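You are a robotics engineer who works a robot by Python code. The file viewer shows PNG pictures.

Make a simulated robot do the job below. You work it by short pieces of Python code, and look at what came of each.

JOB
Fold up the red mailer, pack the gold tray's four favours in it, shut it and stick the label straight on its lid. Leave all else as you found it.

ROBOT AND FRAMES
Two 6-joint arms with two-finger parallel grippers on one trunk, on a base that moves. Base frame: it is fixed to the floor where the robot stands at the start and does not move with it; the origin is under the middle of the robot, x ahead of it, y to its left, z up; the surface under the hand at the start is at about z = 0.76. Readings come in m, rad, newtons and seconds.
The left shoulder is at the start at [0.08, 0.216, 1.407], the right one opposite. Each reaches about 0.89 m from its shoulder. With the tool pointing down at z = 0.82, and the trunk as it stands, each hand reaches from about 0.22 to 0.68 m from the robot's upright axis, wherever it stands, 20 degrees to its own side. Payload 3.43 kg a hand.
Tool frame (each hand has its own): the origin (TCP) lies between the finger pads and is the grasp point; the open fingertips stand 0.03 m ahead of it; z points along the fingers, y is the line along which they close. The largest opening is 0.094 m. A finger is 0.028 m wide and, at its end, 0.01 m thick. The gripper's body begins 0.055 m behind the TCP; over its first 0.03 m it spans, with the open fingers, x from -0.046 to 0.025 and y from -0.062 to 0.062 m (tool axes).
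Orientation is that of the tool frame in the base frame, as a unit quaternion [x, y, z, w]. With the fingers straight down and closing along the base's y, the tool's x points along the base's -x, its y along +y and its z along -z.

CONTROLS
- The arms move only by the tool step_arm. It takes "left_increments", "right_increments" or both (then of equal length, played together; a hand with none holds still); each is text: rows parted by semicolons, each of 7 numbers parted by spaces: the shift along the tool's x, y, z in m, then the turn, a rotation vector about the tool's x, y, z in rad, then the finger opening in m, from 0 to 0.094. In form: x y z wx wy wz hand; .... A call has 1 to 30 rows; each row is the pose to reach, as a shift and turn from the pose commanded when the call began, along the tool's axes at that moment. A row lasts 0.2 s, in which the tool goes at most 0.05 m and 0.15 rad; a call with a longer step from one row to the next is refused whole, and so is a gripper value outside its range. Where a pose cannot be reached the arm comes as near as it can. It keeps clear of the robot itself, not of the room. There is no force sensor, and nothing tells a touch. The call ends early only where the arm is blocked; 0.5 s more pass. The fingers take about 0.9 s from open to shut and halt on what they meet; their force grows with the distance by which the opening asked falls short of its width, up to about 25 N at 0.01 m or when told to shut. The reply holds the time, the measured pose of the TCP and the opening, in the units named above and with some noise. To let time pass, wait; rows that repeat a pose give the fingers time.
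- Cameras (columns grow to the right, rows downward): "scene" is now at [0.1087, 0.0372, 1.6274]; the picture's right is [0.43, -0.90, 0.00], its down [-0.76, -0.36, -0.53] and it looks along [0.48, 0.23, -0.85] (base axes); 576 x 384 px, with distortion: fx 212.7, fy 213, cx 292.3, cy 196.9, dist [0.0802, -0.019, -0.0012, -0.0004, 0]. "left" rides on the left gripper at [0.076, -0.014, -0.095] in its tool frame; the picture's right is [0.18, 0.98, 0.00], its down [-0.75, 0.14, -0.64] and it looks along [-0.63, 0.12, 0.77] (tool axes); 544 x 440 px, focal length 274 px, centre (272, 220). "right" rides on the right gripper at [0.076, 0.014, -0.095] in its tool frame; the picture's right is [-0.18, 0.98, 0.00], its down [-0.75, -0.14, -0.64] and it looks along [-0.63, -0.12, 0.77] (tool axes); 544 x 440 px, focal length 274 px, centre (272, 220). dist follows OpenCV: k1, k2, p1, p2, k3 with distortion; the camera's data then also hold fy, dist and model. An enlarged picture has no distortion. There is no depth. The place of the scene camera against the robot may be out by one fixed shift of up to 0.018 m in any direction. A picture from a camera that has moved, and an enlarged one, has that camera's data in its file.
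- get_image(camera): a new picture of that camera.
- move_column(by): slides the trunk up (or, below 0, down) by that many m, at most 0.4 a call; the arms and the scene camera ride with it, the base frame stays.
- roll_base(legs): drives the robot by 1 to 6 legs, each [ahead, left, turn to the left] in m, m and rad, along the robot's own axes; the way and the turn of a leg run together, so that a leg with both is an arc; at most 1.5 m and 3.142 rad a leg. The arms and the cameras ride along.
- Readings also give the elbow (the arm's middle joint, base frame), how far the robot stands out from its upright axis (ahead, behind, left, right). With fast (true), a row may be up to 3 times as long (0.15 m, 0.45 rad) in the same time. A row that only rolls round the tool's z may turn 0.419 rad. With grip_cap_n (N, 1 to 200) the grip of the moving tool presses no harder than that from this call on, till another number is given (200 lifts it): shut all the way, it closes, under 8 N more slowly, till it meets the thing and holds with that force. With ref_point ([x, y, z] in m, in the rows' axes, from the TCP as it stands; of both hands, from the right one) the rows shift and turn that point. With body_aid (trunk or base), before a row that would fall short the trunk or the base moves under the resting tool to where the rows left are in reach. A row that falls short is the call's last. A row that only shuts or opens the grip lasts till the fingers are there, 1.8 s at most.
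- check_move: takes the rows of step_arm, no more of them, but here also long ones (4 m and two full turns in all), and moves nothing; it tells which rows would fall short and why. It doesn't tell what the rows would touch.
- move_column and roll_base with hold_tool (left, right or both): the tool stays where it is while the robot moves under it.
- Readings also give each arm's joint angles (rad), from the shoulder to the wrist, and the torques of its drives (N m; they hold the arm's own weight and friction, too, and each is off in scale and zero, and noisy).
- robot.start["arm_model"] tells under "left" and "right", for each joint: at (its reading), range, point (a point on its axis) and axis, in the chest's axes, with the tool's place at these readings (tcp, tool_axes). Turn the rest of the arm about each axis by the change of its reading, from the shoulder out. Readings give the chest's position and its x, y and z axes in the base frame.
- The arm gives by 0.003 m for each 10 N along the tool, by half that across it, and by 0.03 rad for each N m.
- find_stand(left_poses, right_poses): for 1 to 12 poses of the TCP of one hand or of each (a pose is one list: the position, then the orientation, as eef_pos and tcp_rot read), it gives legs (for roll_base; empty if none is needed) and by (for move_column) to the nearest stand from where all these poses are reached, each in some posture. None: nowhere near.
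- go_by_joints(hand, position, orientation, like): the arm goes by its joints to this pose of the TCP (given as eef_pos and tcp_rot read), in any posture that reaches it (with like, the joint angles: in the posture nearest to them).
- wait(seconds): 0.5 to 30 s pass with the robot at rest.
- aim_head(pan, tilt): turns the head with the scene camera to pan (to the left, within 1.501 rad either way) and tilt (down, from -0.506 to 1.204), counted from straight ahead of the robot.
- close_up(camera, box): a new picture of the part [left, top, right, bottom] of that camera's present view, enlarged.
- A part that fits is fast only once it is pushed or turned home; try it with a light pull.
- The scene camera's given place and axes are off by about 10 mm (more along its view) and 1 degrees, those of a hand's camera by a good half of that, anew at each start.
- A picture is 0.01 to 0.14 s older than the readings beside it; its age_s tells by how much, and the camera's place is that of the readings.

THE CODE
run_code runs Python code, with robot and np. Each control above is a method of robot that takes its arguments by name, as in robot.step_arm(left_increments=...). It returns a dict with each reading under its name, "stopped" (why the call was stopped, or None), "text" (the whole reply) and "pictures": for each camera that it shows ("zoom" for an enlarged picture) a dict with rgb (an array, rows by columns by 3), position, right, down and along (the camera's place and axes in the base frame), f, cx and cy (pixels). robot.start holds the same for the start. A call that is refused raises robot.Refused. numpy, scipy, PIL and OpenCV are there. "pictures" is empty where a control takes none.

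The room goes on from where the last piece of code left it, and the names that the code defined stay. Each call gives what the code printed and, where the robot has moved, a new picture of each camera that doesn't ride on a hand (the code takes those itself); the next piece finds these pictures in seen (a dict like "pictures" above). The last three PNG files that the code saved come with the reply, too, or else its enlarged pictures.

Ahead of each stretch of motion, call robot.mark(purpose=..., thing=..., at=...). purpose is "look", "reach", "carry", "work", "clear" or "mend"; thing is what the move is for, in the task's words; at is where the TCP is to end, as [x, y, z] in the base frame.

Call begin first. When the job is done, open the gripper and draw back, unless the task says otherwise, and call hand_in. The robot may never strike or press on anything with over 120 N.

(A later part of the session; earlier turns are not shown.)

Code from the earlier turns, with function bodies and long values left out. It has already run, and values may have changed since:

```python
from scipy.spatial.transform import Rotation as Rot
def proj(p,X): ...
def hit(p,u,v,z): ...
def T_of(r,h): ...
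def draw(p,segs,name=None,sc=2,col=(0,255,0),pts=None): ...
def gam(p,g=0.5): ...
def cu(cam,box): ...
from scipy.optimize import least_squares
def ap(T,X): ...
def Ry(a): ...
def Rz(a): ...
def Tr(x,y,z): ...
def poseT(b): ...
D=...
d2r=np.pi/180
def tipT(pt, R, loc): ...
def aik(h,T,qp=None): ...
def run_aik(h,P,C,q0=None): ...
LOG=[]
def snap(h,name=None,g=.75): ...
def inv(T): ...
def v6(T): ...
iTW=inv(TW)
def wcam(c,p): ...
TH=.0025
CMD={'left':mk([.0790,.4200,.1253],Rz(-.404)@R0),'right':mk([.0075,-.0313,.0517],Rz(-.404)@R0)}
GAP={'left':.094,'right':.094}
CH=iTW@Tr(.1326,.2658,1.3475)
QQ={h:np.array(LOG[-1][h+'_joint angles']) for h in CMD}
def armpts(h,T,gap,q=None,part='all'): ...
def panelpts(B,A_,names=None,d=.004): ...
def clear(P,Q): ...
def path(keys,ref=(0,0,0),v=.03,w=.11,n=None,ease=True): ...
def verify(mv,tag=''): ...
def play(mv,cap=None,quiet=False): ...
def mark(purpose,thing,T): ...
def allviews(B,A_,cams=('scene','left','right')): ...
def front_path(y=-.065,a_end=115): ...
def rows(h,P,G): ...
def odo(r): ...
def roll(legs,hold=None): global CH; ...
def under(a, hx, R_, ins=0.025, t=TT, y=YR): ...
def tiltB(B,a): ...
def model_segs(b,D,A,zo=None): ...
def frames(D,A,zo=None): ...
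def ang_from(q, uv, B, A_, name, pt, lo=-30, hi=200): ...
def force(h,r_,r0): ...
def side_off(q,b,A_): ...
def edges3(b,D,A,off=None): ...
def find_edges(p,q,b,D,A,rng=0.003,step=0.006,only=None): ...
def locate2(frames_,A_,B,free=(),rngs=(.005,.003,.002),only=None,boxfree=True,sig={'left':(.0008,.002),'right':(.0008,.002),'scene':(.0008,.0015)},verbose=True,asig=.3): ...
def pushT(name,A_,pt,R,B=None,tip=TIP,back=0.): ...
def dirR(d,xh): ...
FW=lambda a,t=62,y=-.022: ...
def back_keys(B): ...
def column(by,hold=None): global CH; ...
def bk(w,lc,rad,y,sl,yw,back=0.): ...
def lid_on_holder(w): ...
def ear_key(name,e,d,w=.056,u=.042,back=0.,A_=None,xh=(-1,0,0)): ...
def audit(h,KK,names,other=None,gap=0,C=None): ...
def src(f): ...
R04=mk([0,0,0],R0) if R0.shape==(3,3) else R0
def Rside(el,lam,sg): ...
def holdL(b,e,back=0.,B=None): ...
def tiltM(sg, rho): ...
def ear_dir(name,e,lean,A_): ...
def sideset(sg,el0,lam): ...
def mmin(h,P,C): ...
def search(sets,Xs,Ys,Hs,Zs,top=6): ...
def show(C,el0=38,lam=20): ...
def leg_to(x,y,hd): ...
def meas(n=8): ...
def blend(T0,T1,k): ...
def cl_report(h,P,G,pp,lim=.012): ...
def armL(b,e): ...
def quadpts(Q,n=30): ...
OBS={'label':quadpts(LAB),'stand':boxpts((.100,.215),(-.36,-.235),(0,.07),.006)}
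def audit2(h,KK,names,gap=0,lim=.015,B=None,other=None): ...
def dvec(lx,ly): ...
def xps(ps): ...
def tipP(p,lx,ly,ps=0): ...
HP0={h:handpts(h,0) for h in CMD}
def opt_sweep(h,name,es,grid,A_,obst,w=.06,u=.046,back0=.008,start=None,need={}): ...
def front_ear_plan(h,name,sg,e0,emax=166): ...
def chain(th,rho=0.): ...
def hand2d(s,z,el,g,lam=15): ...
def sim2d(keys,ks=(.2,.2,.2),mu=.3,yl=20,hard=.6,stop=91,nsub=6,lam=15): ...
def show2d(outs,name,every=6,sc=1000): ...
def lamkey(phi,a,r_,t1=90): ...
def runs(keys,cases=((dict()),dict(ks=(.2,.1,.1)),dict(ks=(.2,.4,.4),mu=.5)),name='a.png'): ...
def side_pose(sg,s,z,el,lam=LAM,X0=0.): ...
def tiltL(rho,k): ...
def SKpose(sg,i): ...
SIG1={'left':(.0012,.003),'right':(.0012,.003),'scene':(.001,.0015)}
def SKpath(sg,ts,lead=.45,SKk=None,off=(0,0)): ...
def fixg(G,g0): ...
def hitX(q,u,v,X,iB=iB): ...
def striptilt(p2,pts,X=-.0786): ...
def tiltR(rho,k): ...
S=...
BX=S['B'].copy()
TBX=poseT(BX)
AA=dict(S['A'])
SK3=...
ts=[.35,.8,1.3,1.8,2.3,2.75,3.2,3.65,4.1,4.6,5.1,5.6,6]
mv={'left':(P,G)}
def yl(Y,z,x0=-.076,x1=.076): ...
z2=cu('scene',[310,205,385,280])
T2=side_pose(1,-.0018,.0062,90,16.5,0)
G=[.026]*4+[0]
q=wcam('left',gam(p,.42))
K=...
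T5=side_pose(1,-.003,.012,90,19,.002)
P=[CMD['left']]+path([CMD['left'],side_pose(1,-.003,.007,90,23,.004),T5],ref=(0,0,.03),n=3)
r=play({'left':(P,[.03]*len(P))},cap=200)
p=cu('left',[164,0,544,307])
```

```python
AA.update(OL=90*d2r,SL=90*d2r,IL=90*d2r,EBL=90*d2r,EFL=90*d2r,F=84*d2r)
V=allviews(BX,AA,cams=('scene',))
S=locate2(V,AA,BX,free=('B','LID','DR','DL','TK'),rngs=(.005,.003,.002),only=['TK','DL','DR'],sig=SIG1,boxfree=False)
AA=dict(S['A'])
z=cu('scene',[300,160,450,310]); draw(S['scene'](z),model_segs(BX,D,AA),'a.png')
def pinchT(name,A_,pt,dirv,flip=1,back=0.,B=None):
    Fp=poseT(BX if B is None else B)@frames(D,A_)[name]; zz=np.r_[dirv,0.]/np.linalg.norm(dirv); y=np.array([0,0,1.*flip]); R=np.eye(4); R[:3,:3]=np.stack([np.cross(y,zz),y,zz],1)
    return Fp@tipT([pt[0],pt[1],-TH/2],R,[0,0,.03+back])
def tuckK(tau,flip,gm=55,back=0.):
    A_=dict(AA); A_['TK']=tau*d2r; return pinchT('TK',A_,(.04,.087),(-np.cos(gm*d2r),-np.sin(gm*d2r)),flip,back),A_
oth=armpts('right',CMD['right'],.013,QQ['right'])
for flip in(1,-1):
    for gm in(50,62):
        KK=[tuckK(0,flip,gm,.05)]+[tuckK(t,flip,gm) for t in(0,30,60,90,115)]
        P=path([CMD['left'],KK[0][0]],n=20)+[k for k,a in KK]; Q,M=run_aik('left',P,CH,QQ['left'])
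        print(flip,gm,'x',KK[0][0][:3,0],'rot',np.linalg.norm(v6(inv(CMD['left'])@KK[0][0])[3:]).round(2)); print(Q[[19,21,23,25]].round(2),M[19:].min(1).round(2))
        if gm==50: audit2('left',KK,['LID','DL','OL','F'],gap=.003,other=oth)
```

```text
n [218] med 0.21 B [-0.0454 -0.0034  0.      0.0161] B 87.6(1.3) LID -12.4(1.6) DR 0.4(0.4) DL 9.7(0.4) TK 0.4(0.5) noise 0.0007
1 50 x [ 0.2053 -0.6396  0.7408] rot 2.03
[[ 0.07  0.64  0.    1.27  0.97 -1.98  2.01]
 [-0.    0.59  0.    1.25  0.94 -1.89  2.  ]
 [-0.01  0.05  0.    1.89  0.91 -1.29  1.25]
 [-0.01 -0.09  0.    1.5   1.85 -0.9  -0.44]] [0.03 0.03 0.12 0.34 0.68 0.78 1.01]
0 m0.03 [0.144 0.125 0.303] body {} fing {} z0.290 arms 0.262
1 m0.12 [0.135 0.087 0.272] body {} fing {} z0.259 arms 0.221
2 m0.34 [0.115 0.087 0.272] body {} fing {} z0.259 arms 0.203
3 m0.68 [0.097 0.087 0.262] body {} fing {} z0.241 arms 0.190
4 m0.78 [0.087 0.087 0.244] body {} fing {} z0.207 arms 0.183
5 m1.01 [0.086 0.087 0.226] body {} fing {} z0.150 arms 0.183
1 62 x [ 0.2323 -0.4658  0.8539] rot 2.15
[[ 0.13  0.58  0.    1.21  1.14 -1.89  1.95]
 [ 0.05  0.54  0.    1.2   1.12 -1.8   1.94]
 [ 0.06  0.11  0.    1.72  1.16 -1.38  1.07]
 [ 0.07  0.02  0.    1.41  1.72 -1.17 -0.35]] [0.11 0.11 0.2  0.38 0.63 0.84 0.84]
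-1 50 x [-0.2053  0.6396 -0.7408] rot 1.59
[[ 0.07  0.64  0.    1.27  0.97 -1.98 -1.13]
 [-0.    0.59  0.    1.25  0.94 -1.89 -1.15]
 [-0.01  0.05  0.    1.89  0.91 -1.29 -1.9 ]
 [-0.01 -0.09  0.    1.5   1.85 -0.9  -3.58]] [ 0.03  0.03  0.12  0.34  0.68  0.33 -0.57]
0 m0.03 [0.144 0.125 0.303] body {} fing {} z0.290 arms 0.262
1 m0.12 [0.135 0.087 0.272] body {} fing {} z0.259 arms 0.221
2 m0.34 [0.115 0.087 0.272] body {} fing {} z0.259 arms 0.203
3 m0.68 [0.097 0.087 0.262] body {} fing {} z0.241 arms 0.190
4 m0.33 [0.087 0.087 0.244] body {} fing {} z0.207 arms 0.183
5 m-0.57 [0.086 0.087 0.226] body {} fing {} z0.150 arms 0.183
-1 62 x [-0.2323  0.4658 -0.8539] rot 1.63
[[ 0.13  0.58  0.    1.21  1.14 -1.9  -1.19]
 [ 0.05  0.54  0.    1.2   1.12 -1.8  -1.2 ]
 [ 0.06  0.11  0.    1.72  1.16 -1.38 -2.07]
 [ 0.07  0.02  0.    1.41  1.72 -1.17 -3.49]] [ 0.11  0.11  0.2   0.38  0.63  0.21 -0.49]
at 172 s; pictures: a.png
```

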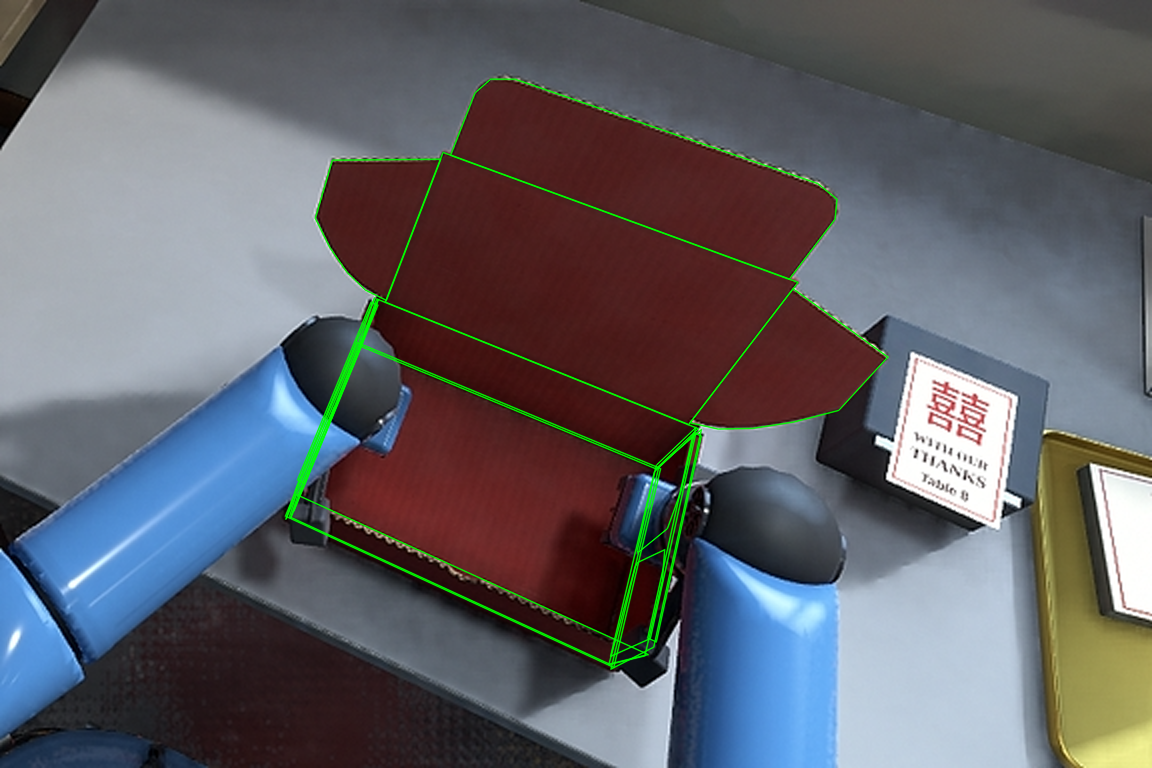

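```python
AA['B']=85.5*d2r; AA['LID']=-9.9*d2r; AA['TK']=0.; AA['F']=81*d2r
GM=64
def slerpR(T0,T1,k):
    R=np.eye(4); R[:3,:3]=T0[:3,:3]@Rot.from_rotvec(Rot.from_matrix(T0[:3,:3].T@T1[:3,:3]).as_rotvec()*k).as_matrix(); return R
def via(T0,T1,k,tip,frame=None): return tipT(ap(TBX if frame is None else frame,tip),slerpR(T0,T1,k),[0,0,.03])
Tp=tuckK(0,1,GM)[0]; Tpre=tuckK(0,1,GM,.04)[0]; C0=CMD['left']
K=[C0,C0@Tr(0,0,-.04),via(C0,Tpre,.06,[-.005,.126,.094]),via(C0,Tpre,.4,[.02,.14,.18]),via(C0,Tpre,.75,[.075,.148,.262]),via(C0,Tpre,.97,[.125,.138,.293]),tuckK(0,1,GM,.028)[0],Tp]
PA=path(K,ref=(0,0,.03),v=.034,w=.125); GA=[.03]*len(PA)
audit2('left',[(T,AA) for T in PA],['LID','DL','OL','IL','F','TK','B'],gap=GA,other=oth)
verify({'left':(PA,GA)})
```

```text
0 m0.71 [0.008 0.125 0.036] body {} fing {'OL': 0.012, 'IL': 0.012} z0.032 arms 0.153
1 m0.64 [0.001 0.125 0.058] body {} fing {'OL': 0.012, 'IL': 0.012} z0.053 arms 0.155
2 m0.51 [-0.004  0.125  0.084] body {} fing {'OL': 0.012, 'IL': 0.012} z0.079 arms 0.158
3 m0.41 [-0.005  0.127  0.102] body {} fing {} z0.097 arms 0.156
4 m0.32 [-0.003  0.128  0.117] body {} fing {} z0.113 arms 0.159
5 m0.24 [-0.001  0.13   0.131] body {} fing {} z0.126 arms 0.162
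6 m0.17 [0.003 0.133 0.143] body {} fing {} z0.138 arms 0.170
7 m0.10 [0.008 0.135 0.154] body {} fing {} z0.148 arms 0.176
8 m0.05 [0.013 0.138 0.165] body {} fing {} z0.158 arms 0.185
9 m-0.00 [0.019 0.14  0.177] body {} fing {} z0.168 arms 0.195
10 m-0.05 [0.025 0.141 0.19 ] body {} fing {} z0.181 arms 0.201
11 m-0.08 [0.032 0.143 0.204] body {} fing {} z0.194 arms 0.206
12 m-0.10 [0.04  0.145 0.218] body {} fing {} z0.207 arms 0.212
13 m-0.11 [0.049 0.146 0.232] body {} fing {} z0.220 arms 0.220
14 m-0.11 [0.058 0.147 0.244] body {} fing {} z0.233 arms 0.229
15 m-0.10 [0.068 0.148 0.255] body {} fing {} z0.244 arms 0.237
16 m-0.08 [0.078 0.148 0.265] body {} fing {} z0.254 arms 0.241
17 m-0.05 [0.088 0.147 0.274] body {} fing {} z0.262 arms 0.244
18 m-0.02 [0.099 0.145 0.283] body {} fing {} z0.269 arms 0.249
19 m0.02 [0.11  0.143 0.29 ] body {} fing {} z0.274 arms 0.253
20 m0.06 [0.121 0.139 0.293] body {} fing {} z0.276 arms 0.256
21 m0.12 [0.135 0.128 0.29 ] body {} fing {} z0.272 arms 0.252
22 m0.18 [0.14  0.106 0.282] body {} fing {'TK': 0.014} z0.263 arms 0.236
23 m0.22 [0.137 0.087 0.272] body {} fing {} z0.254 arms 0.217
 left rows 24 step [0.0265 0.1215] margin -0.11 j4 row13 dq 0.12 zmin 0.0315
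 arm-arm 0.153 row 0
at 172 s; pictures: none, as the robot has not moved
```

```python
def via(T0,T1,k,tip,dl=0,frame=None): return tipT(ap(TBX if frame is None else frame,tip),Ry(-dl*d2r)@slerpR(T0,T1,k),[0,0,.03])
K=[C0,C0@Tr(0,0,-.04),via(C0,Tpre,.06,[-.005,.126,.094],3),via(C0,Tpre,.4,[.02,.14,.18],19),via(C0,Tpre,.75,[.075,.148,.262],16),via(C0,Tpre,.97,[.125,.138,.293],3),tuckK(0,1,GM,.028)[0]]
PA=path(K,ref=(0,0,.03),v=.034,w=.13); GA=[.03]*len(PA)
audit2('left',[(T,AA) for T in PA[2::2]],['LID','DL','OL','IL','F','TK','B'],gap=.03,other=oth)
verify({'left':(PA,GA)})
if run_aik('left',PA,CH,QQ['left'])[1].min()>.06:
    mark('reach','tuck flap of the lid',Tp)
    r=play({'left':(PA,GA)})
    p=snap('left'); draw(wcam('left',gam(p,.6)),model_segs(BX,D,AA),'a.png')
```

```text
0 m0.55 [-0.004  0.125  0.083] body {} fing {'OL': 0.012, 'IL': 0.012} z0.078 arms 0.158
1 m0.43 [-0.002  0.129  0.121] body {} fing {} z0.114 arms 0.161
2 m0.34 [0.008 0.135 0.152] body {} fing {} z0.143 arms 0.176
3 m0.26 [0.02  0.14  0.181] body {} fing {} z0.171 arms 0.194
4 m0.16 [0.035 0.144 0.21 ] body {} fing {} z0.197 arms 0.207
5 m0.08 [0.053 0.147 0.237] body {} fing {} z0.221 arms 0.223
6 m0.04 [0.071 0.148 0.259] body {} fing {} z0.242 arms 0.237
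7 m0.02 [0.088 0.147 0.274] body {} fing {} z0.259 arms 0.243
8 m0.04 [0.104 0.144 0.287] body {} fing {} z0.275 arms 0.249
9 m0.08 [0.12  0.14  0.293] body {} fing {} z0.277 arms 0.255
10 m0.17 [0.14  0.112 0.284] body {} fing {} z0.266 arms 0.241
 left rows 23 step [0.0261 0.1306] margin 0.02 j4 row16 dq 0.1 zmin 0.0314
 arm-arm 0.153 row 0
at 172 s; pictures: none, as the robot has not moved
```

```python
K=[C0,C0@Tr(0,0,-.04),via(C0,Tpre,.06,[-.005,.126,.094],3),via(C0,Tpre,.45,[.02,.14,.172],20),via(C0,Tpre,.86,[.075,.148,.252],21),via(C0,Tpre,1.,[.125,.138,.288],7),tuckK(0,1,GM,.028)[0]]
PA=path(K,ref=(0,0,.03),v=.034,w=.135); GA=[.03]*len(PA)
audit2('left',[(T,AA) for T in PA[10:]],['LID','DL','OL','IL','F','TK','B'],gap=.03,other=oth)
verify({'left':(PA,GA)})
if run_aik('left',PA,CH,QQ['left'])[1].min()>.06:
    mark('reach','tuck flap of the lid',Tp)
    r=play({'left':(PA,GA)})
    p=snap('left'); draw(wcam('left',gam(p,.6)),model_segs(BX,D,AA),'a.png')
```

```text
0 m0.23 [0.028 0.142 0.189] body {} fing {} z0.175 arms 0.205
1 m0.20 [0.035 0.144 0.201] body {} fing {} z0.185 arms 0.210
2 m0.18 [0.042 0.145 0.212] body {} fing {} z0.195 arms 0.217
3 m0.16 [0.051 0.147 0.224] body {} fing {} z0.205 arms 0.224
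4 m0.15 [0.059 0.147 0.234] body {} fing {} z0.216 arms 0.230
5 m0.14 [0.068 0.148 0.245] body {} fing {} z0.226 arms 0.232
6 m0.14 [0.077 0.148 0.254] body {} fing {} z0.237 arms 0.236
7 m0.13 [0.087 0.147 0.265] body {} fing {} z0.249 arms 0.239
8 m0.13 [0.098 0.146 0.275] body {} fing {} z0.261 arms 0.244
9 m0.13 [0.109 0.143 0.283] body {} fing {} z0.271 arms 0.249
10 m0.14 [0.12  0.14  0.287] body {} fing {} z0.273 arms 0.253
11 m0.15 [0.13  0.132 0.287] body {} fing {} z0.271 arms 0.252
12 m0.17 [0.14  0.112 0.284] body {} fing {} z0.266 arms 0.241
 left rows 23 step [0.0262 0.132 ] margin 0.13 j4 row18 dq 0.1 zmin 0.0311
 arm-arm 0.153 row 0
t 176.8 trunk [-0.745, 0.095]
  left cmd [0.0959 0.138  0.297 ] err mm [-0.1 -0.5 -1.7] rot [ 0.002  0.003 -0.001] gap 0.0301 tq [0.62, 17.18, 0.3, 7.38, 1.03, 0.21, 0.02]
  right cmd [-0.0309 -0.1282  0.0292] err mm [ 0.7 -0.   7.1] rot [ 0.003 -0.008  0.001] gap 0.013 tq [0.07, 2.38, 0.42, 0.4, 0.16, 0.14, -0.05]
at 177 s; pictures: scene, a.png
```

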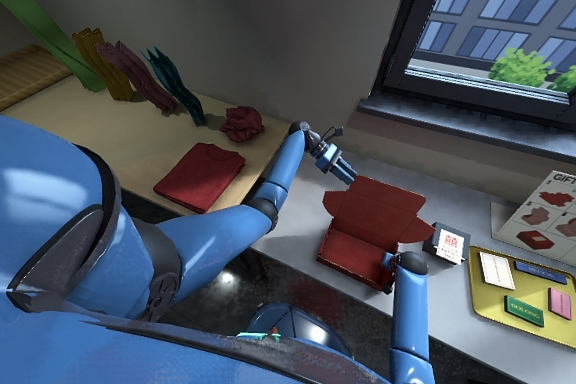

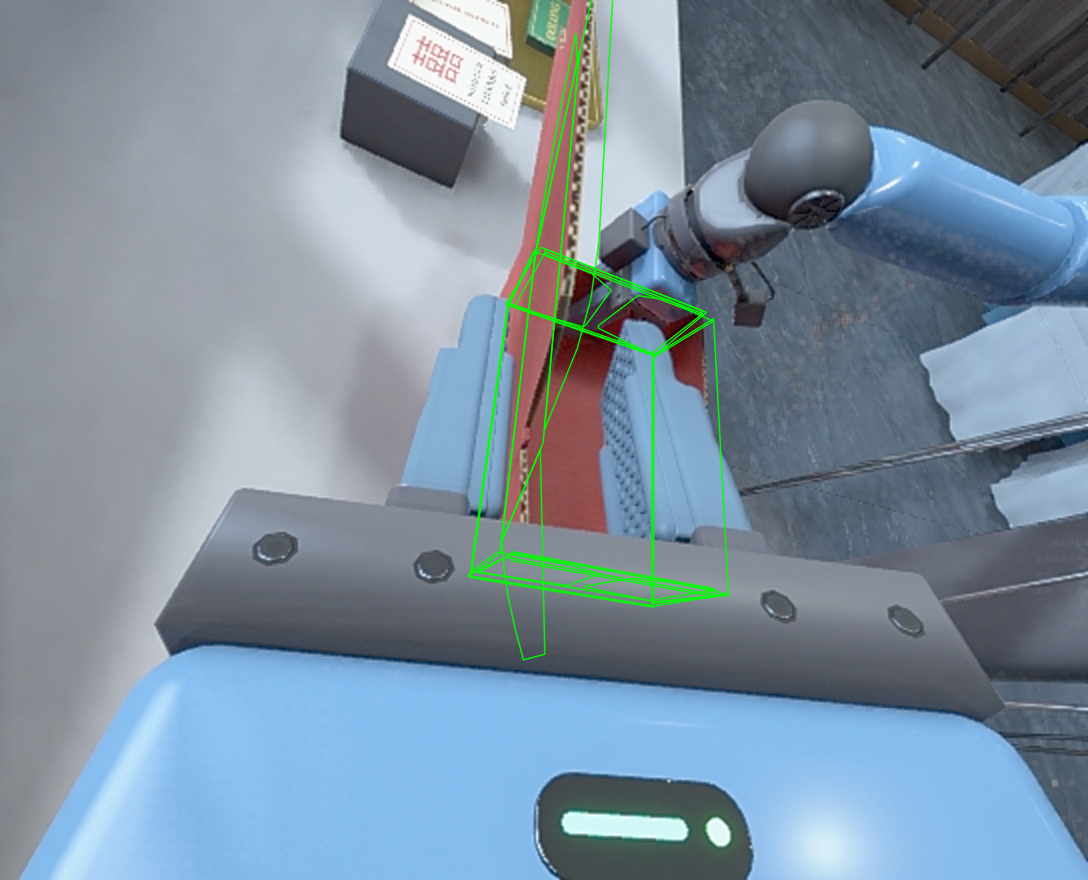

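```python
AA['B']=84.5*d2r; AA['LID']=-10*d2r
Tp=tuckK(0,1,GM)[0]
P1=path([CMD['left'],Tp],n=3)+[Tp]; G1=[.03,.022,.012,0]
KK=[Tr(0,0,.0015*t/115)@tuckK(t,1,GM)[0] for t in(0,20,40,60,80,100,115)]
P2=path(KK,ref=(0,0,.02),v=.03,w=.135)
KB=[Tr(0,0,.0015*t/115)@tuckK(t,1,GM)[0] for t in(115,97,78,60)]
P3=path(KB,ref=(0,0,.02),v=.03,w=.14)
mv={'left':(P1+P2+P3+[P3[-1]],G1+[0]*len(P2+P3)+[.03])}; verify(mv)
mark('reach','tuck flap of the lid',Tp)
r=play({'left':(P1,G1)})
if not r['stopped'] and .001<r['left_finger_gap']<.008:
    mark('work','tuck flap of the lid, creased',KK[-1])
    r=play({'left':(P2+P3+[P3[-1]],[0]*len(P2+P3)+[.034])})
AA['TK']=57*d2r
z=cu('scene',[300,160,450,310]); draw(S['scene'](z),model_segs(BX,D,AA),'a.png')
p=snap('left'); draw(wcam('left',gam(p,.6)),model_segs(BX,D,AA),'b.png')
```

```text
left rows 33 step [0.0107 0.123 ] margin 0.18 j4 row0 dq 0.18 zmin 0.1608
 arm-arm 0.188 row 18
t 178.3 trunk [-0.745, 0.095]
  left cmd [0.0986 0.1129 0.2839] err mm [ 0.9  0.3 -1.3] rot [-0.002 -0.002  0.002] gap 0.0063 tq [0.64, 16.55, 0.28, 6.53, 0.7, -0.07, 0.02]
  right cmd [-0.0309 -0.1282  0.0292] err mm [ 0.8 -0.1  7.1] rot [ 0.003 -0.008  0.001] gap 0.013 tq [0.04, 2.35, 0.46, 0.63, -0.15, 0.1, -0.01]
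t 184.6 trunk [-0.745, 0.095]
  left cmd [0.0472 0.112  0.2714] err mm [ 0.5 -2.1 -1.9] rot [0.003 0.001 0.001] gap 0.034 tq [0.48, 10.99, -0.08, 7.74, 1.2, 0.47, -0.1]
  right cmd [-0.0309 -0.1282  0.0292] err mm [ 1. -0.  7.] rot [ 0.004 -0.006  0.001] gap 0.013 tq [-0.28, 3.22, 0.42, 0.44, 0.1, -0.28, -0.05]
at 185 s; pictures: scene, a.png, b.png
```

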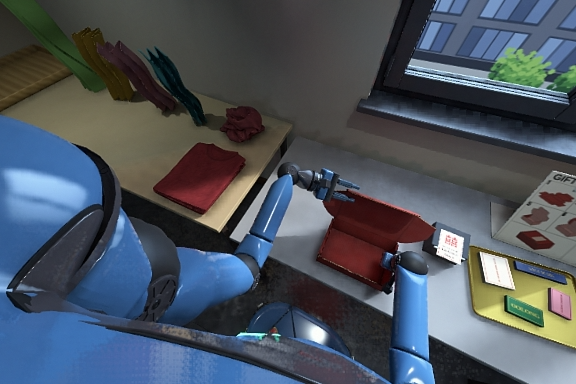

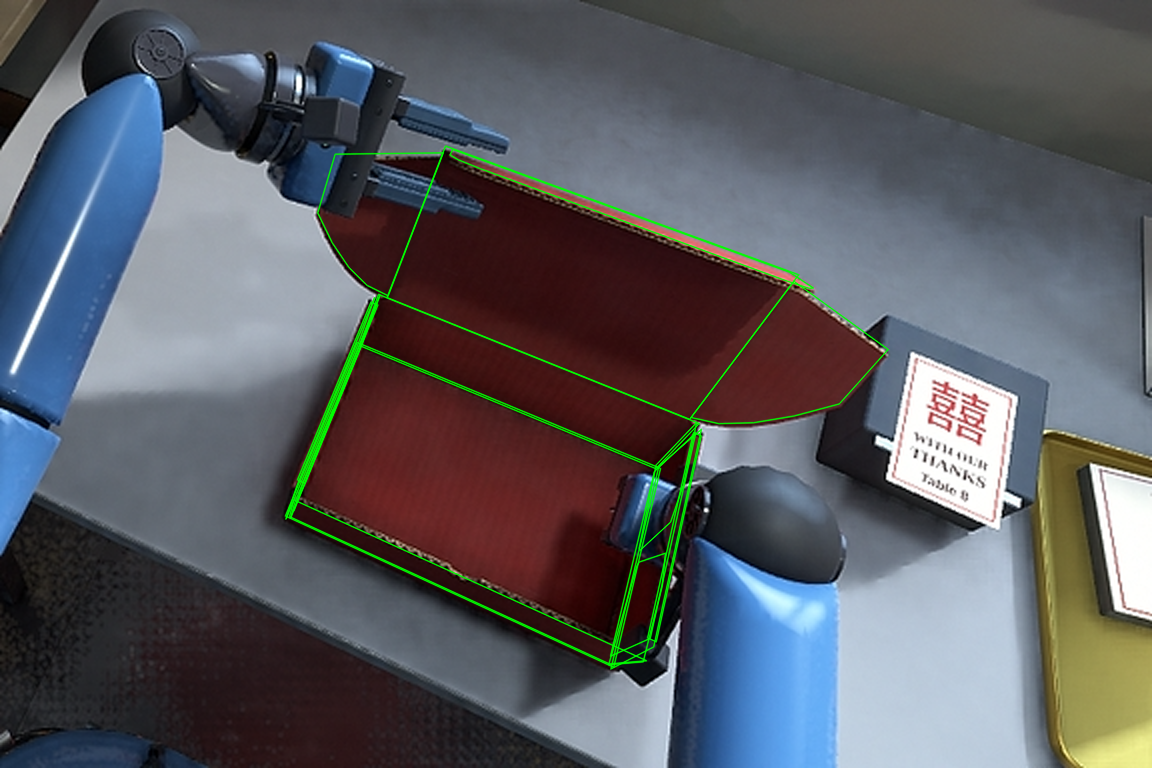

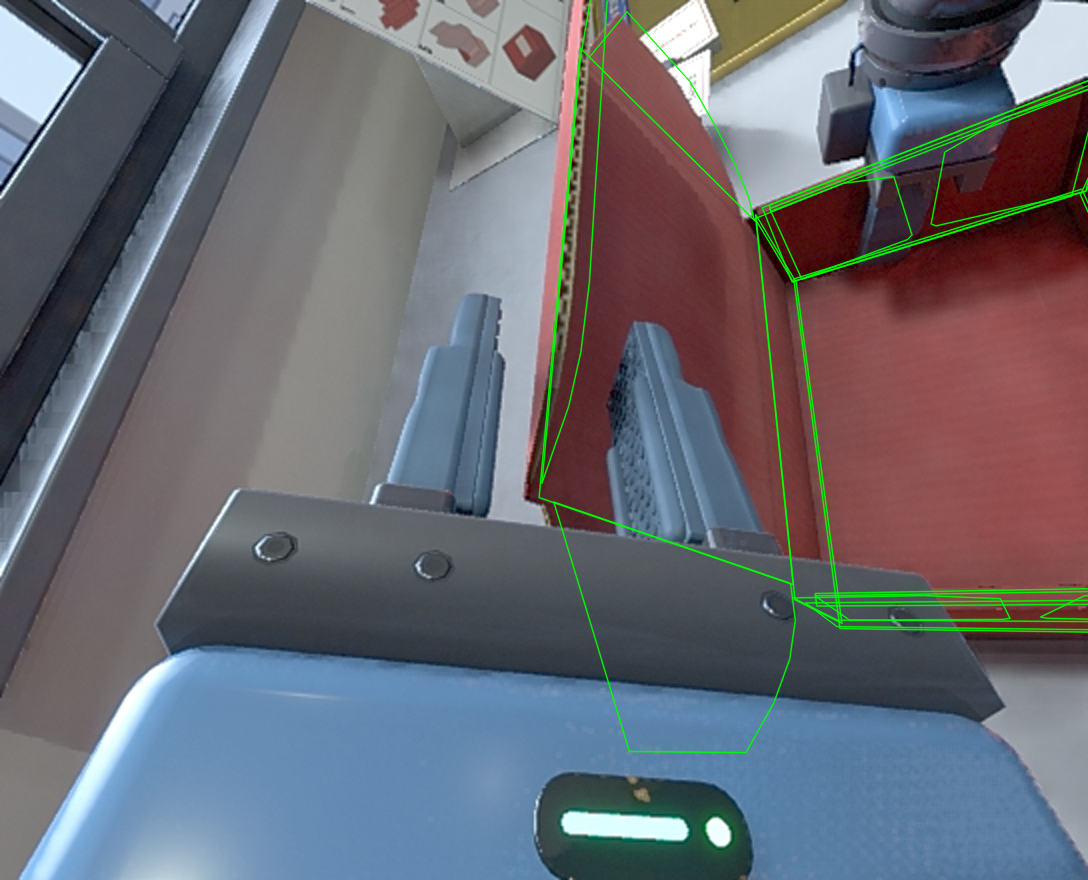

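```python
ZF=cu('scene',[456,240,576,345]); ZF1=cu('scene',[470,245,530,300]); ZF2=cu('scene',[500,255,576,335])
for n,z_ in zip('abc',(ZF,ZF1,ZF2)): draw(S['scene'](z_),[],n+'.png')
```

```text
at 185 s; pictures: a.png, b.png, c.png
```

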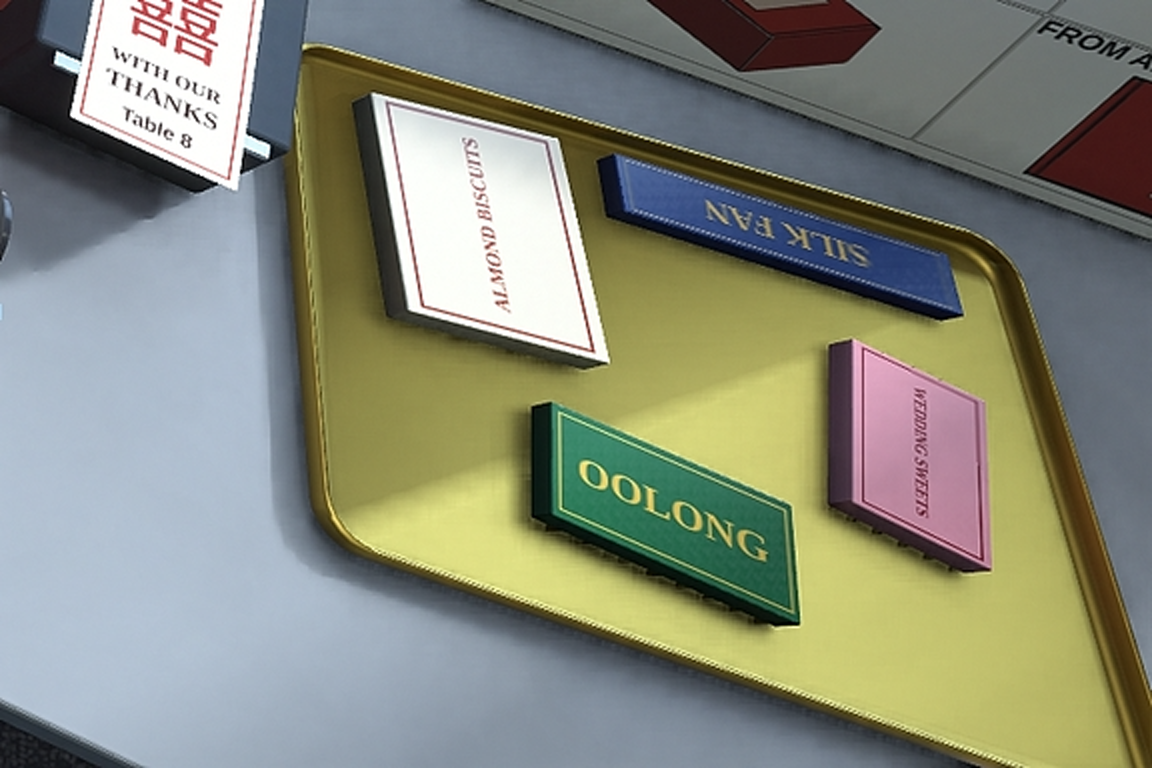

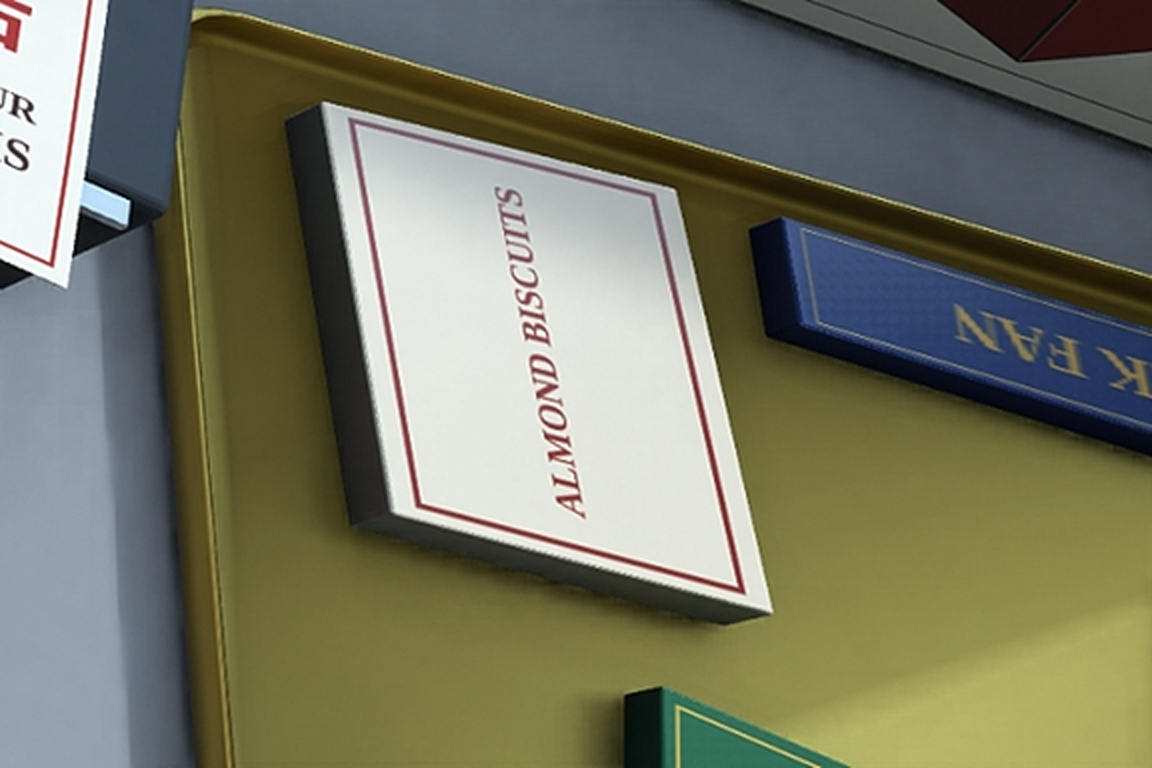

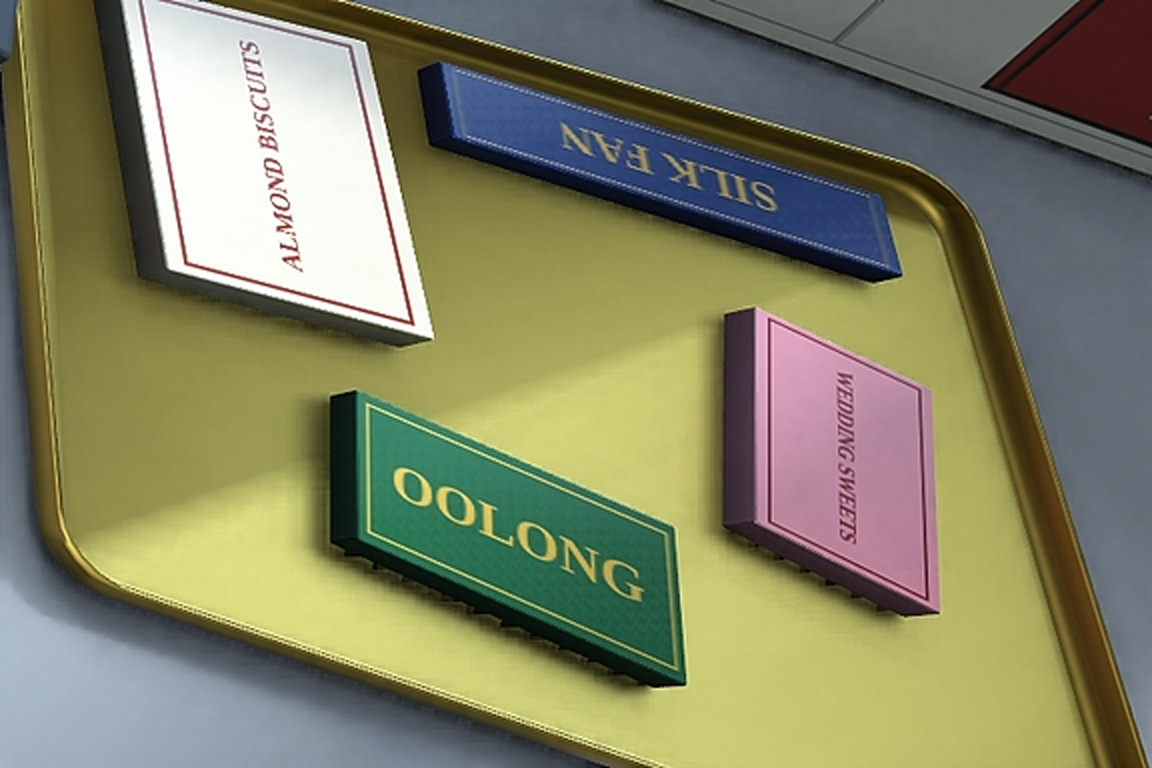

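```python
def cub(x,z0=0.):
    cx,cy,yw,a,b,h=x; T=Tr(cx,cy,z0)@Rz(yw); c=np.array([[a,b],[a,-b],[-a,-b],[-a,b]])/2
    return ap(T,np.c_[c,[h]*4]),ap(T,np.c_[c,[0]*4])
def cubsegs(x,z0=0.):
    t,b=cub(x,z0); return [np.vstack([t,t[:1]]),np.vstack([b,b[:1]])]+[np.array([p_,q_]) for p_,q_ in zip(t,b)]
PK={'almond':(ZF1,[(323,102),(677,188),(773,612),(393,512)],{0:(286,121),3:(352,525),2:(724,625)}),
    'fan':(ZF2,[(441,63),(881,195),(902,275),(455,140)],{0:(418,71),3:(430,145),2:(875,281)}),
    'sweets':(ZF2,[(757,307),(931,388),(941,612),(754,520)],{0:(724,313),3:(724,528),2:(905,616)}),
    'oolong':(ZF2,[(357,390),(675,524),(686,684),(356,538)],{0:(330,396),3:(331,545),2:(652,686)})}
FV={}
for n,(z_,tp,bt) in PK.items():
    q=S['scene'](z_); c0=np.mean([hit(q,u/2,v/2,.02) for u,v in tp],0)
    def res(x):
        t,b=cub(x); return np.r_[(proj(q,t)*2-tp).ravel(),(proj(q,b[list(bt)])*2-list(bt.values())).ravel()]
    s=least_squares(res,[c0[0],c0[1],0,.07,.07,.02],x_scale='jac'); FV[n]=s.x; print(n,s.x,'yaw deg %.1f'%np.degrees(s.x[2]),np.abs(s.fun).max().round(1))
q=S['scene'](ZF)
print('tray',[hit(q,u/2,v/2,.012).round(3) for u,v in [(305,45),(640,135),(990,235),(1150,700),(940,765),(370,560),(312,490),(292,150)]])
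print('card foot',[hit(q,u/2,v/2,0).round(3) for u,v in [(485,3),(1150,238)]])
```

```text
almond [ 0.135  -0.4803  0.1786  0.114   0.0892  0.0154] yaw deg 10.2 1.2
fan [ 0.199  -0.6195  0.115   0.0311  0.1494  0.0107] yaw deg 6.6 1.5
sweets [ 0.1096 -0.667  -0.0896  0.0842  0.0544  0.0122] yaw deg -5.1 2.1
oolong [ 0.0288 -0.56   -0.0047  0.0545  0.0991  0.0125] yaw deg -0.3 2.4
tray [array([ 0.198, -0.395,  0.012]), array([ 0.223, -0.555,  0.012]), array([ 0.243, -0.711,  0.012]), array([ 0.036, -0.745,  0.012]), array([-0.033, -0.659,  0.012]), array([-0.056, -0.435,  0.012]), array([-0.036, -0.41 ,  0.012]), array([ 0.133, -0.392,  0.012])]
card foot [array([ 0.278, -0.49 , -0.   ]), array([ 0.286, -0.796,  0.   ])]
at 185 s; pictures: none, as the robot has not moved
```

```python
AA['TK']=57*d2r
def Rdown(yaw,lean=0): return Rz(yaw)@Ry(-lean*d2r)@R04
def pickT(n,roll=0,lean=0,z=.003): x=FV[n]; return tipT([x[0],x[1],z],Rdown(x[2]+roll*d2r,lean),[0,0,.03])
PL_={'almond':(.003,.05,0),'sweets':(.008,-.058,0),'oolong':(-.031,.048,.0154),'fan':(.03,.02,.0154)}
def placeT(n,roll=0,lean=0,z=.003): x=PL_[n]; return TBX@tipT([x[0],x[1],x[2]+z],Rdown(roll*d2r,lean),[0,0,.03])
packP=[]
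for n,rl in(('almond',0),('sweets',0),('oolong',-90),('fan',-90)):
    for T in(pickT(n,rl),placeT(n,rl)): packP+=[T,Tr(0,0,.10)@T]
print(search([('right',packP)],[-.5,-.46,-.42],[-.35,-.28,-.21,-.14,-.07],[-.3,-.15,0,.15],[.58,.62,.65,.68],12))
def lidA(al,e,tau=57,b=85):
    A_=dict(AA); A_['B']=b*d2r; A_['LID']=(180-al-b)*d2r; A_['DL']=A_['DR']=e*d2r; A_['TK']=tau*d2r; return A_
def flapK(sg,al,e,beta,flip,back=0.,pt=(.048,.108)):
    A_=lidA(al,e); return pinchT('DL' if sg>0 else 'DR',A_,(pt[0],-sg*pt[1]),(-np.sin(beta*d2r),sg*np.cos(beta*d2r)),flip,back),A_
seq=[(105,0),(102,30),(97,60),(91,93),(80,96),(68,95),(55,91)]
for sg,h in((1,'left'),(-1,'right')):
    for beta in(35,45):
        for flip in(1,-1):
            KK=[flapK(sg,a,e,beta,flip) for a,e in seq]; P=path([k for k,a in KK],n=40)
            for C in(CH,Tr(0,-.05,.08)@CH):
                Q,M=run_aik(h,[KK[0][0]]+P,C,None)
                cl=min(clear(ap(T,HP0[h]),np.vstack(list(panelpts(BX,a,['TK','F','OL','OR','LID'],d=.006).values()))) for T,a in KK)
                print(h,beta,flip,'camz %.2f'%KK[-1][0][2,0],'margin %.2f j%d'%(M.min(),M.min(0).argmin()),'dq %.2f'%np.abs(np.diff(Q,axis=0)).max(),'clear %.3f'%cl,Q[0,4:].round(2),Q[-1,4:].round(2))
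```

```text
[[ 0.0756 -0.42   -0.21    0.15    0.62  ]
 [-0.0206 -0.46   -0.21    0.15    0.58  ]
 [-0.0245 -0.42   -0.21    0.15    0.65  ]
 [-0.0318 -0.42   -0.21    0.      0.58  ]
 [-0.0333 -0.42   -0.14    0.15    0.58  ]
 [-0.0481 -0.42   -0.21    0.      0.62  ]
 [-0.0486 -0.42   -0.21    0.15    0.58  ]
 [-0.0604 -0.42   -0.28    0.15    0.58  ]
 [-0.0702 -0.42   -0.14    0.      0.58  ]
 [-0.0791 -0.42   -0.21   -0.15    0.58  ]
 [-0.0984 -0.42   -0.14    0.15    0.62  ]
 [-0.1559 -0.46   -0.28    0.15    0.58  ]]
left 35 1 camz 0.94 margin -1.59 j5 dq 0.10 clear 0.012 [ 0.64 -1.93  1.77] [-1.22 -0.86  4.59]
left 35 1 camz 0.94 margin -1.93 j5 dq 0.13 clear 0.012 [ 0.58 -1.74  1.52] [-1.53 -0.62  4.93]
left 35 -1 camz -0.94 margin 0.08 j4 dq 0.10 clear 0.012 [ 0.64 -1.93 -1.37] [-1.22 -0.86  1.45]
left 35 -1 camz -0.94 margin 0.26 j4 dq 0.13 clear 0.012 [ 0.58 -1.74 -1.63] [-1.53 -0.62  1.79]
left 45 1 camz 0.98 margin -1.91 j5 dq 0.13 clear 0.027 [ 0.8  -1.88  1.73] [-1.55 -0.88  4.91]
left 45 1 camz 0.98 margin -2.33 j5 dq 0.16 clear 0.027 [ 0.72 -1.7   1.42] [-1.92 -0.75  5.33]
left 45 -1 camz -0.98 margin 0.12 j4 dq 0.13 clear 0.027 [ 0.8  -1.88 -1.41] [-1.55 -0.88  1.77]
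left 45 -1 camz -0.98 margin 0.30 j4 dq 0.16 clear 0.027 [ 0.72 -1.7  -1.72] [-1.92 -0.75  2.19]
right 35 1 camz -0.94 margin 0.00 j4 dq 0.17 clear 0.012 [ 0.58 -2.   -1.59] [-1.06 -0.33  1.15]
right 35 1 camz -0.94 margin 0.26 j4 dq 0.15 clear 0.012 [ 0.57 -1.73 -1.66] [-1.57 -0.55  1.8 ]
right 35 -1 camz 0.94 margin -1.29 j5 dq 0.17 clear 0.012 [ 0.58 -2.    1.55] [-1.06 -0.33  4.29]
right 35 -1 camz 0.94 margin -1.94 j5 dq 0.15 clear 0.012 [ 0.57 -1.73  1.48] [-1.57 -0.54  4.94]
right 45 1 camz -0.98 margin 0.04 j4 dq 0.25 clear 0.027 [ 0.73 -1.97 -1.62] [-1.96 -0.35  2.05]
right 45 1 camz -0.98 margin 0.29 j4 dq 0.17 clear 0.027 [ 0.71 -1.69 -1.76] [-2.   -0.69  2.24]
right 45 -1 camz 0.98 margin -2.19 j5 dq 0.25 clear 0.027 [ 0.73 -1.97  1.52] [-1.96 -0.35  5.2 ]
right 45 -1 camz 0.98 margin -2.38 j5 dq 0.17 clear 0.027 [ 0.71 -1.69  1.38] [-2.   -0.69  5.38]
at 185 s; pictures: none, as the robot has not moved
```

```python
def packset(lean=8,up=.095):
    P=[]
    for n,rl in(('almond',0),('sweets',0),('oolong',-90),('fan',-90)):
        for T in(pickT(n,rl,lean if rl==0 else 0),placeT(n,rl,lean if rl==0 else 0)):
            P+=[T,Tr(*T[:3,3])@Tr(0,0,up)@Ry(-8*d2r)@Tr(*(-T[:3,3]))@T]
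    return P
PP=packset()
for c in[(-.42,-.21,.15,.62),(-.42,-.28,0,.62),(-.46,-.28,.15,.58),(-.38,-.25,0,.66),(-.36,-.2,0,.68),(-.40,-.25,.3,.62)]:
    C=Tr(c[0],c[1],c[3])@Rz(c[2]); print(c,' '.join('%.2f(%d)'%(m.min(),m.argmin()) for q_,m in [aik('right',inv(C)@T) for T in PP]))
print(search([('right',PP)],[-.46,-.43,-.40,-.37],[-.33,-.27,-.21,-.15],[-.15,0,.15],[.58,.61,.64,.67],14))
print(LOG[-1]['stands out'])
zb=cu('scene',[190,280,400,384])
```

```text
(-0.42, -0.21, 0.15, 0.62) 0.56(4) 0.40(4) 0.65(4) 0.38(4) 0.60(4) 0.41(4) 0.51(4) 0.30(4) 0.39(4) 0.21(4) 0.35(5) 0.25(4) 0.61(2) 0.41(4) 0.48(5) 0.27(4)
(-0.42, -0.28, 0, 0.62) 0.59(4) 0.43(4) -0.31(2) 0.62(4) 0.60(4) 0.42(4) 0.65(4) 0.39(4) 0.39(4) 0.23(4) -0.20(2) 0.29(5) 0.55(2) 0.42(4) -0.25(2) 0.40(5)
(-0.46, -0.28, 0.15, 0.58) 0.47(4) 0.31(4) -0.03(2) 0.45(4) 0.48(4) 0.31(4) 0.50(4) 0.27(4) 0.27(4) 0.10(4) 0.35(5) 0.31(4) 0.58(4) 0.33(4) 0.30(2) 0.34(4)
(-0.38, -0.25, 0, 0.66) 0.68(4) 0.52(4) -0.18(2) 0.59(4) 0.70(4) 0.51(4) 0.70(4) 0.44(4) 0.51(4) 0.34(4) -0.05(2) 0.24(5) 0.56(2) 0.48(4) -0.08(2) 0.36(5)
(-0.36, -0.2, 0, 0.68) 0.73(4) 0.57(4) 0.55(2) 0.54(4) 0.78(4) 0.56(4) 0.70(4) 0.45(4) 0.57(4) 0.40(4) 0.29(5) 0.25(5) 0.28(2) 0.54(4) 0.43(5) 0.38(5)
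(-0.4, -0.25, 0.3, 0.62) 0.53(4) 0.38(4) 0.63(4) 0.36(4) 0.54(4) 0.36(4) 0.49(4) 0.26(4) 0.38(4) 0.21(4) 0.24(5) 0.22(5) 0.53(4) 0.32(4) 0.37(5) 0.25(4)
[[ 0.2719 -0.4    -0.21    0.15    0.64  ]
 [ 0.2706 -0.37   -0.21    0.      0.64  ]
 [ 0.2585 -0.37   -0.21    0.      0.67  ]
 [ 0.2371 -0.37   -0.15    0.      0.64  ]
 [ 0.2269 -0.37   -0.21    0.15    0.64  ]
 [ 0.2146 -0.37   -0.21    0.15    0.67  ]
 [ 0.2037 -0.37   -0.15    0.15    0.64  ]
 [ 0.1883 -0.37   -0.27    0.15    0.61  ]
 [ 0.1877 -0.37   -0.21   -0.15    0.61  ]
 [ 0.1876 -0.43   -0.27    0.15    0.61  ]
 [ 0.1865 -0.4    -0.21    0.      0.61  ]
 [ 0.186  -0.43   -0.21    0.15    0.61  ]
 [ 0.1844 -0.4    -0.27    0.15    0.61  ]
 [ 0.1784 -0.37   -0.21    0.      0.61  ]]
[0.586, 0.346, 0.333, 0.366]
at 185 s; pictures: 1000_zoom.png
```

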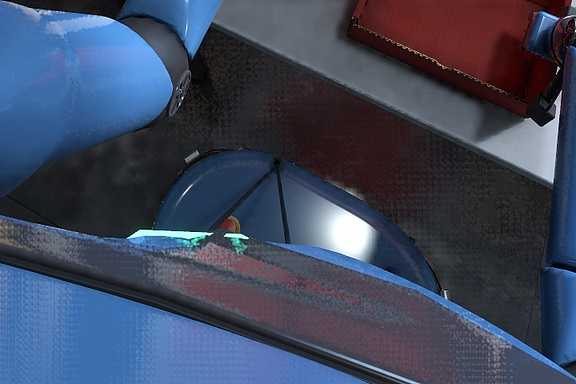

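```python
print(search([('right',PP)],[-.42,-.40,-.385],[-.25,-.22,-.19,-.16],[0,.07,.14],[CH[2,3]],8))
CN=Tr(-.40,-.205,CH[2,3])@Rz(.08)
print(' '.join('%.2f(%d)'%(m.min(),m.argmin()) for q_,m in [aik('right',inv(CN)@T) for T in PP]))
Tf0=flapK(1,105,0,40,-1)[0]; print(Tf0)
for tip,dl in(([-.04,.26,.19],20),([-.06,.27,.17],25),([-.02,.25,.22],25)):
    Tpk=via(CMD['left'],Tf0,1,tip,dl)
    print(tip,[aik('left',inv(C)@Tpk)[1].round(2) for C in(CH,CN)],np.linalg.norm(v6(inv(CMD['left'])@Tpk)[3:]))
print(CMD['left'],QQ['left'])
```

```text
[[ 0.2957 -0.4    -0.19    0.14    0.6499]
 [ 0.2916 -0.385  -0.19    0.07    0.6499]
 [ 0.2886 -0.4    -0.22    0.07    0.6499]
 [ 0.2825 -0.385  -0.22    0.      0.6499]
 [ 0.2716 -0.385  -0.19    0.14    0.6499]
 [ 0.2708 -0.4    -0.22    0.14    0.6499]
 [ 0.2632 -0.385  -0.22    0.07    0.6499]
 [ 0.2535 -0.385  -0.16    0.14    0.6499]]
0.65(4) 0.49(4) 0.72(2) 0.46(4) 0.70(4) 0.49(4) 0.61(4) 0.38(4) 0.48(4) 0.31(4) 0.34(5) 0.30(5) 0.35(2) 0.49(4) 0.47(5) 0.36(4)
[[-0.1786  0.9658 -0.1879  0.0739]
 [ 0.7633  0.0155 -0.6459  0.1834]
 [-0.6209 -0.2588 -0.7399  0.206 ]
 [ 0.      0.      0.      1.    ]]
[-0.04, 0.26, 0.19] [array([ 1.45,  1.16,  0.63,  2.09, -0.04,  1.32]), array([ 0.91,  1.44,  1.  ,  2.27, -0.36,  0.7 ])] 2.601586671135905
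[-0.06, 0.27, 0.17] [array([1.38, 1.07, 0.6 , 2.1 , 0.02, 1.16]), array([ 0.83,  1.41,  1.02,  2.27, -0.31,  0.56])] 2.6687156178880076
[-0.02, 0.25, 0.22] [array([ 1.48,  1.18,  0.56,  2.05, -0.02,  1.36]), array([ 0.93,  1.44,  0.91,  2.14, -0.37,  0.79])] 2.6687156178880076
[[-0.6229 -0.7132  0.3216  0.0472]
 [-0.4484 -0.0115 -0.8937  0.112 ]
 [ 0.6411 -0.7009 -0.3127  0.2714]
 [ 0.      0.      0.      1.    ]] [ 0.058  0.147  0.     1.656  1.185 -1.386  1.058]
at 185 s; pictures: none, as the robot has not moved
```

```python
CL=CMD['left']; CR=CMD['right']
Tpk=TBX@tipT([-.02,.27,.15],Rdown(0,22),[0,0,.03])
KL=[CL,CL@Tr(0,0,-.045),via(CL,Tpk,.45,[.03,.2,.25]),Tpk]
PLp=path(KL,ref=(0,0,.03),v=.035,w=.135)
CRm=Tr(0,0,.007)@CR
Tro=TBX@tipT([-.03,-.19,.15],Rdown(0,12),[0,0,.03])
KR=[CR,CRm@Tr(0,0,-.04),CRm@Tr(0,0,-.085),Tro]
PRp=[CR]+path(KR,ref=(0,0,.03),v=.03); GR=[.03]*5+[.05,.07,.094]+[.094]*(len(PRp)-8)
print([aik('left',inv(C)@Tpk)[1].round(2) for C in(CH,CN)])
audit2('left',[(T,AA) for T in PLp[::2]],['LID','DL','OL','TK'],gap=.034)
audit2('right',[(T,AA) for T in PRp],['LID','DR','OR','IR','F','TK'],gap=GR)
lg=leg_to(-.40,-.205,.08); print(lg)
pp=panelpts(BX,AA,['LID','DR','OR','F','TK']); pp.update(label=OBS['label'],stand=OBS['stand'])
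H0=armpts('right',Tro,.094,aik('right',inv(CH)@Tro)[0]); out=[]
for k in np.linspace(0,1,9):
    th=lg[2]*k; Vv=np.array([[np.sin(th),-(1-np.cos(th))],[1-np.cos(th),np.sin(th)]])/th if k else np.eye(2); d=Vv@np.array(lg[:2])*k
    Mk=CH@Tr(d[0],d[1],0)@Rz(th)@inv(CH); out.append(round(min(clear(ap(Mk,H0),v) for v in pp.values()),3))
print(out,ap(Mk@Tro,[0,0,.03]))
mv={'left':(PLp,[.034]*len(PLp)),'right':(PRp,GR)}; verify(mv)
```

```text
[array([1.86, 0.93, 0.41, 2.86, 0.45, 2.99]), array([1.  , 1.04, 0.51, 2.56, 0.3 , 2.15])]
0 m0.55 [0.097 0.109 0.271] body {} fing {} z0.243 
1 m0.45 [0.081 0.142 0.275] body {} fing {} z0.246 
2 m0.31 [0.063 0.165 0.27 ] body {} fing {} z0.243 
3 m0.17 [0.043 0.185 0.26 ] body {} fing {} z0.237 
4 m0.09 [0.026 0.205 0.247] body {} fing {} z0.229 
5 m0.09 [0.011 0.225 0.227] body {} fing {} z0.213 
6 m0.16 [-0.002  0.243  0.202] body {} fing {} z0.190 
7 m0.30 [-0.012  0.258  0.175] body {} fing {} z0.166 
8 m0.41 [-0.02  0.27  0.15] body {} fing {} z0.145 
0 m0.79 [ 0.021 -0.125  0.   ] body {'F': 0.008, 'OR': 0.003, 'IR': 0.002} fing {'OR': 0.012, 'IR': 0.012} z-0.004 
1 m0.73 [ 0.017 -0.125  0.016] body {'OR': 0.01, 'IR': 0.01} fing {'OR': 0.012, 'IR': 0.012} z0.012 
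2 m0.67 [ 0.012 -0.125  0.035] body {} fing {'OR': 0.012, 'IR': 0.012} z0.031 
3 m0.61 [ 0.007 -0.125  0.057] body {} fing {'OR': 0.012, 'IR': 0.012} z0.052 
4 m0.53 [ 0.    -0.124  0.08 ] body {} fing {'OR': 0.012, 'IR': 0.012} z0.075 
5 m0.47 [-0.006 -0.126  0.099] body {} fing {} z0.095 
6 m0.41 [-0.013 -0.136  0.116] body {} fing {} z0.112 
7 m0.34 [-0.019 -0.152  0.131] body {} fing {} z0.127 
8 m0.28 [-0.025 -0.172  0.142] body {} fing {} z0.139 
9 m0.23 [-0.03 -0.19  0.15] body {} fing {} z0.147 
[0.09078696922647149, -0.25696281946690075, 0.0714596115390228]
[0.066, 0.074, 0.091, 0.089, 0.09, 0.101, 0.093, 0.088, 0.088] [ 0.0458 -0.4152  0.15  ]
 left rows 17 step [0.0242 0.1632] margin 0.08 j4 row9 dq 0.11 zmin 0.1448
 right rows 10 step [0.0239 0.0208] margin 0.23 j4 row9 dq 0.09 zmin -0.0038
 arm-arm 0.205 row 0
at 185 s; pictures: none, as the robot has not moved
```

```python
KL=[CL,CL@Tr(0,0,-.045),via(CL,Tpk,.45,[.03,.2,.245],12),Tpk]
PLp=path(KL,ref=(0,0,.03),v=.035,w=.118)
mv={'left':(PLp,[.034]*len(PLp)),'right':(PRp,GR)}; verify(mv)
mark('clear','folded mailer, both hands let go',Tro)
r=play(mv)
V=allviews(BX,AA,cams=('scene',)); S0_=locate2(V,AA,BX,free=('LID','DR','DL'),rngs=(.005,.003,.002),only=['DL','DR'],sig=SIG1)
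zA=cu('scene',[300,160,450,310]); draw(S0_['scene'](gam(zA,.7)),model_segs(BX,D,AA),'a.png')
mark('reach','almond biscuits on the gold tray',pickT('almond'))
r,M=roll([leg_to(-.40,-.205,.08)],hold='left'); print(CH)
p=snap('right'); draw(wcam('right',gam(p,.8)),sum([cubsegs(x) for x in FV.values()],[]),'b.png')
```

```text
left rows 20 step [0.024  0.1421] margin 0.26 j4 row12 dq 0.09 zmin 0.1448
 right rows 10 step [0.0239 0.0208] margin 0.23 j4 row9 dq 0.09 zmin -0.0038
 arm-arm 0.205 row 0
t 189.8 trunk [-0.745, 0.095]
  left cmd [-0.081   0.266   0.1778] err mm [ 0.3 -2.4 -1.4] rot [-0.004  0.002  0.002] gap 0.034 tq [0.57, 5.53, 0.0, 7.57, 0.02, 0.54, -0.07]
  right cmd [-0.0786 -0.194   0.1793] err mm [ 3.  -0.7 -0.8] rot [-0.002 -0.001  0.001] gap 0.0938 tq [-0.73, 6.01, 0.8, 10.5, -0.11, 0.11, 0.06]
n [101] med 0.22 B [-0.049  -0.0021  0.      0.0198] LID -9.7(0.5) DR 0.7(0.6) DL 9.5(0.5) noise 0.0006
t 195.9 trunk [-0.745, 0.095]
  left cmd [-0.081   0.266   0.1778] err mm [ 3.5 -5.7 -0.4] rot [-0.     0.001  0.004] gap 0.034 tq [-0.09, 6.26, 0.13, 7.62, 0.27, 0.33, -0.01]
  right cmd [ 0.0437 -0.4141  0.1793] err mm [ 1.7 -6.6 -1. ] rot [-0.003  0.003  0.001] gap 0.0938 tq [-0.25, 5.61, 0.03, 10.48, -0.06, 0.15, 0.02]
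[[ 0.9966 -0.0824  0.     -0.3964]
 [ 0.0824  0.9966  0.     -0.2045]
 [ 0.      0.      1.      0.6499]
 [ 0.      0.      0.      1.    ]]
at 196 s; pictures: scene, a.png, b.png
```

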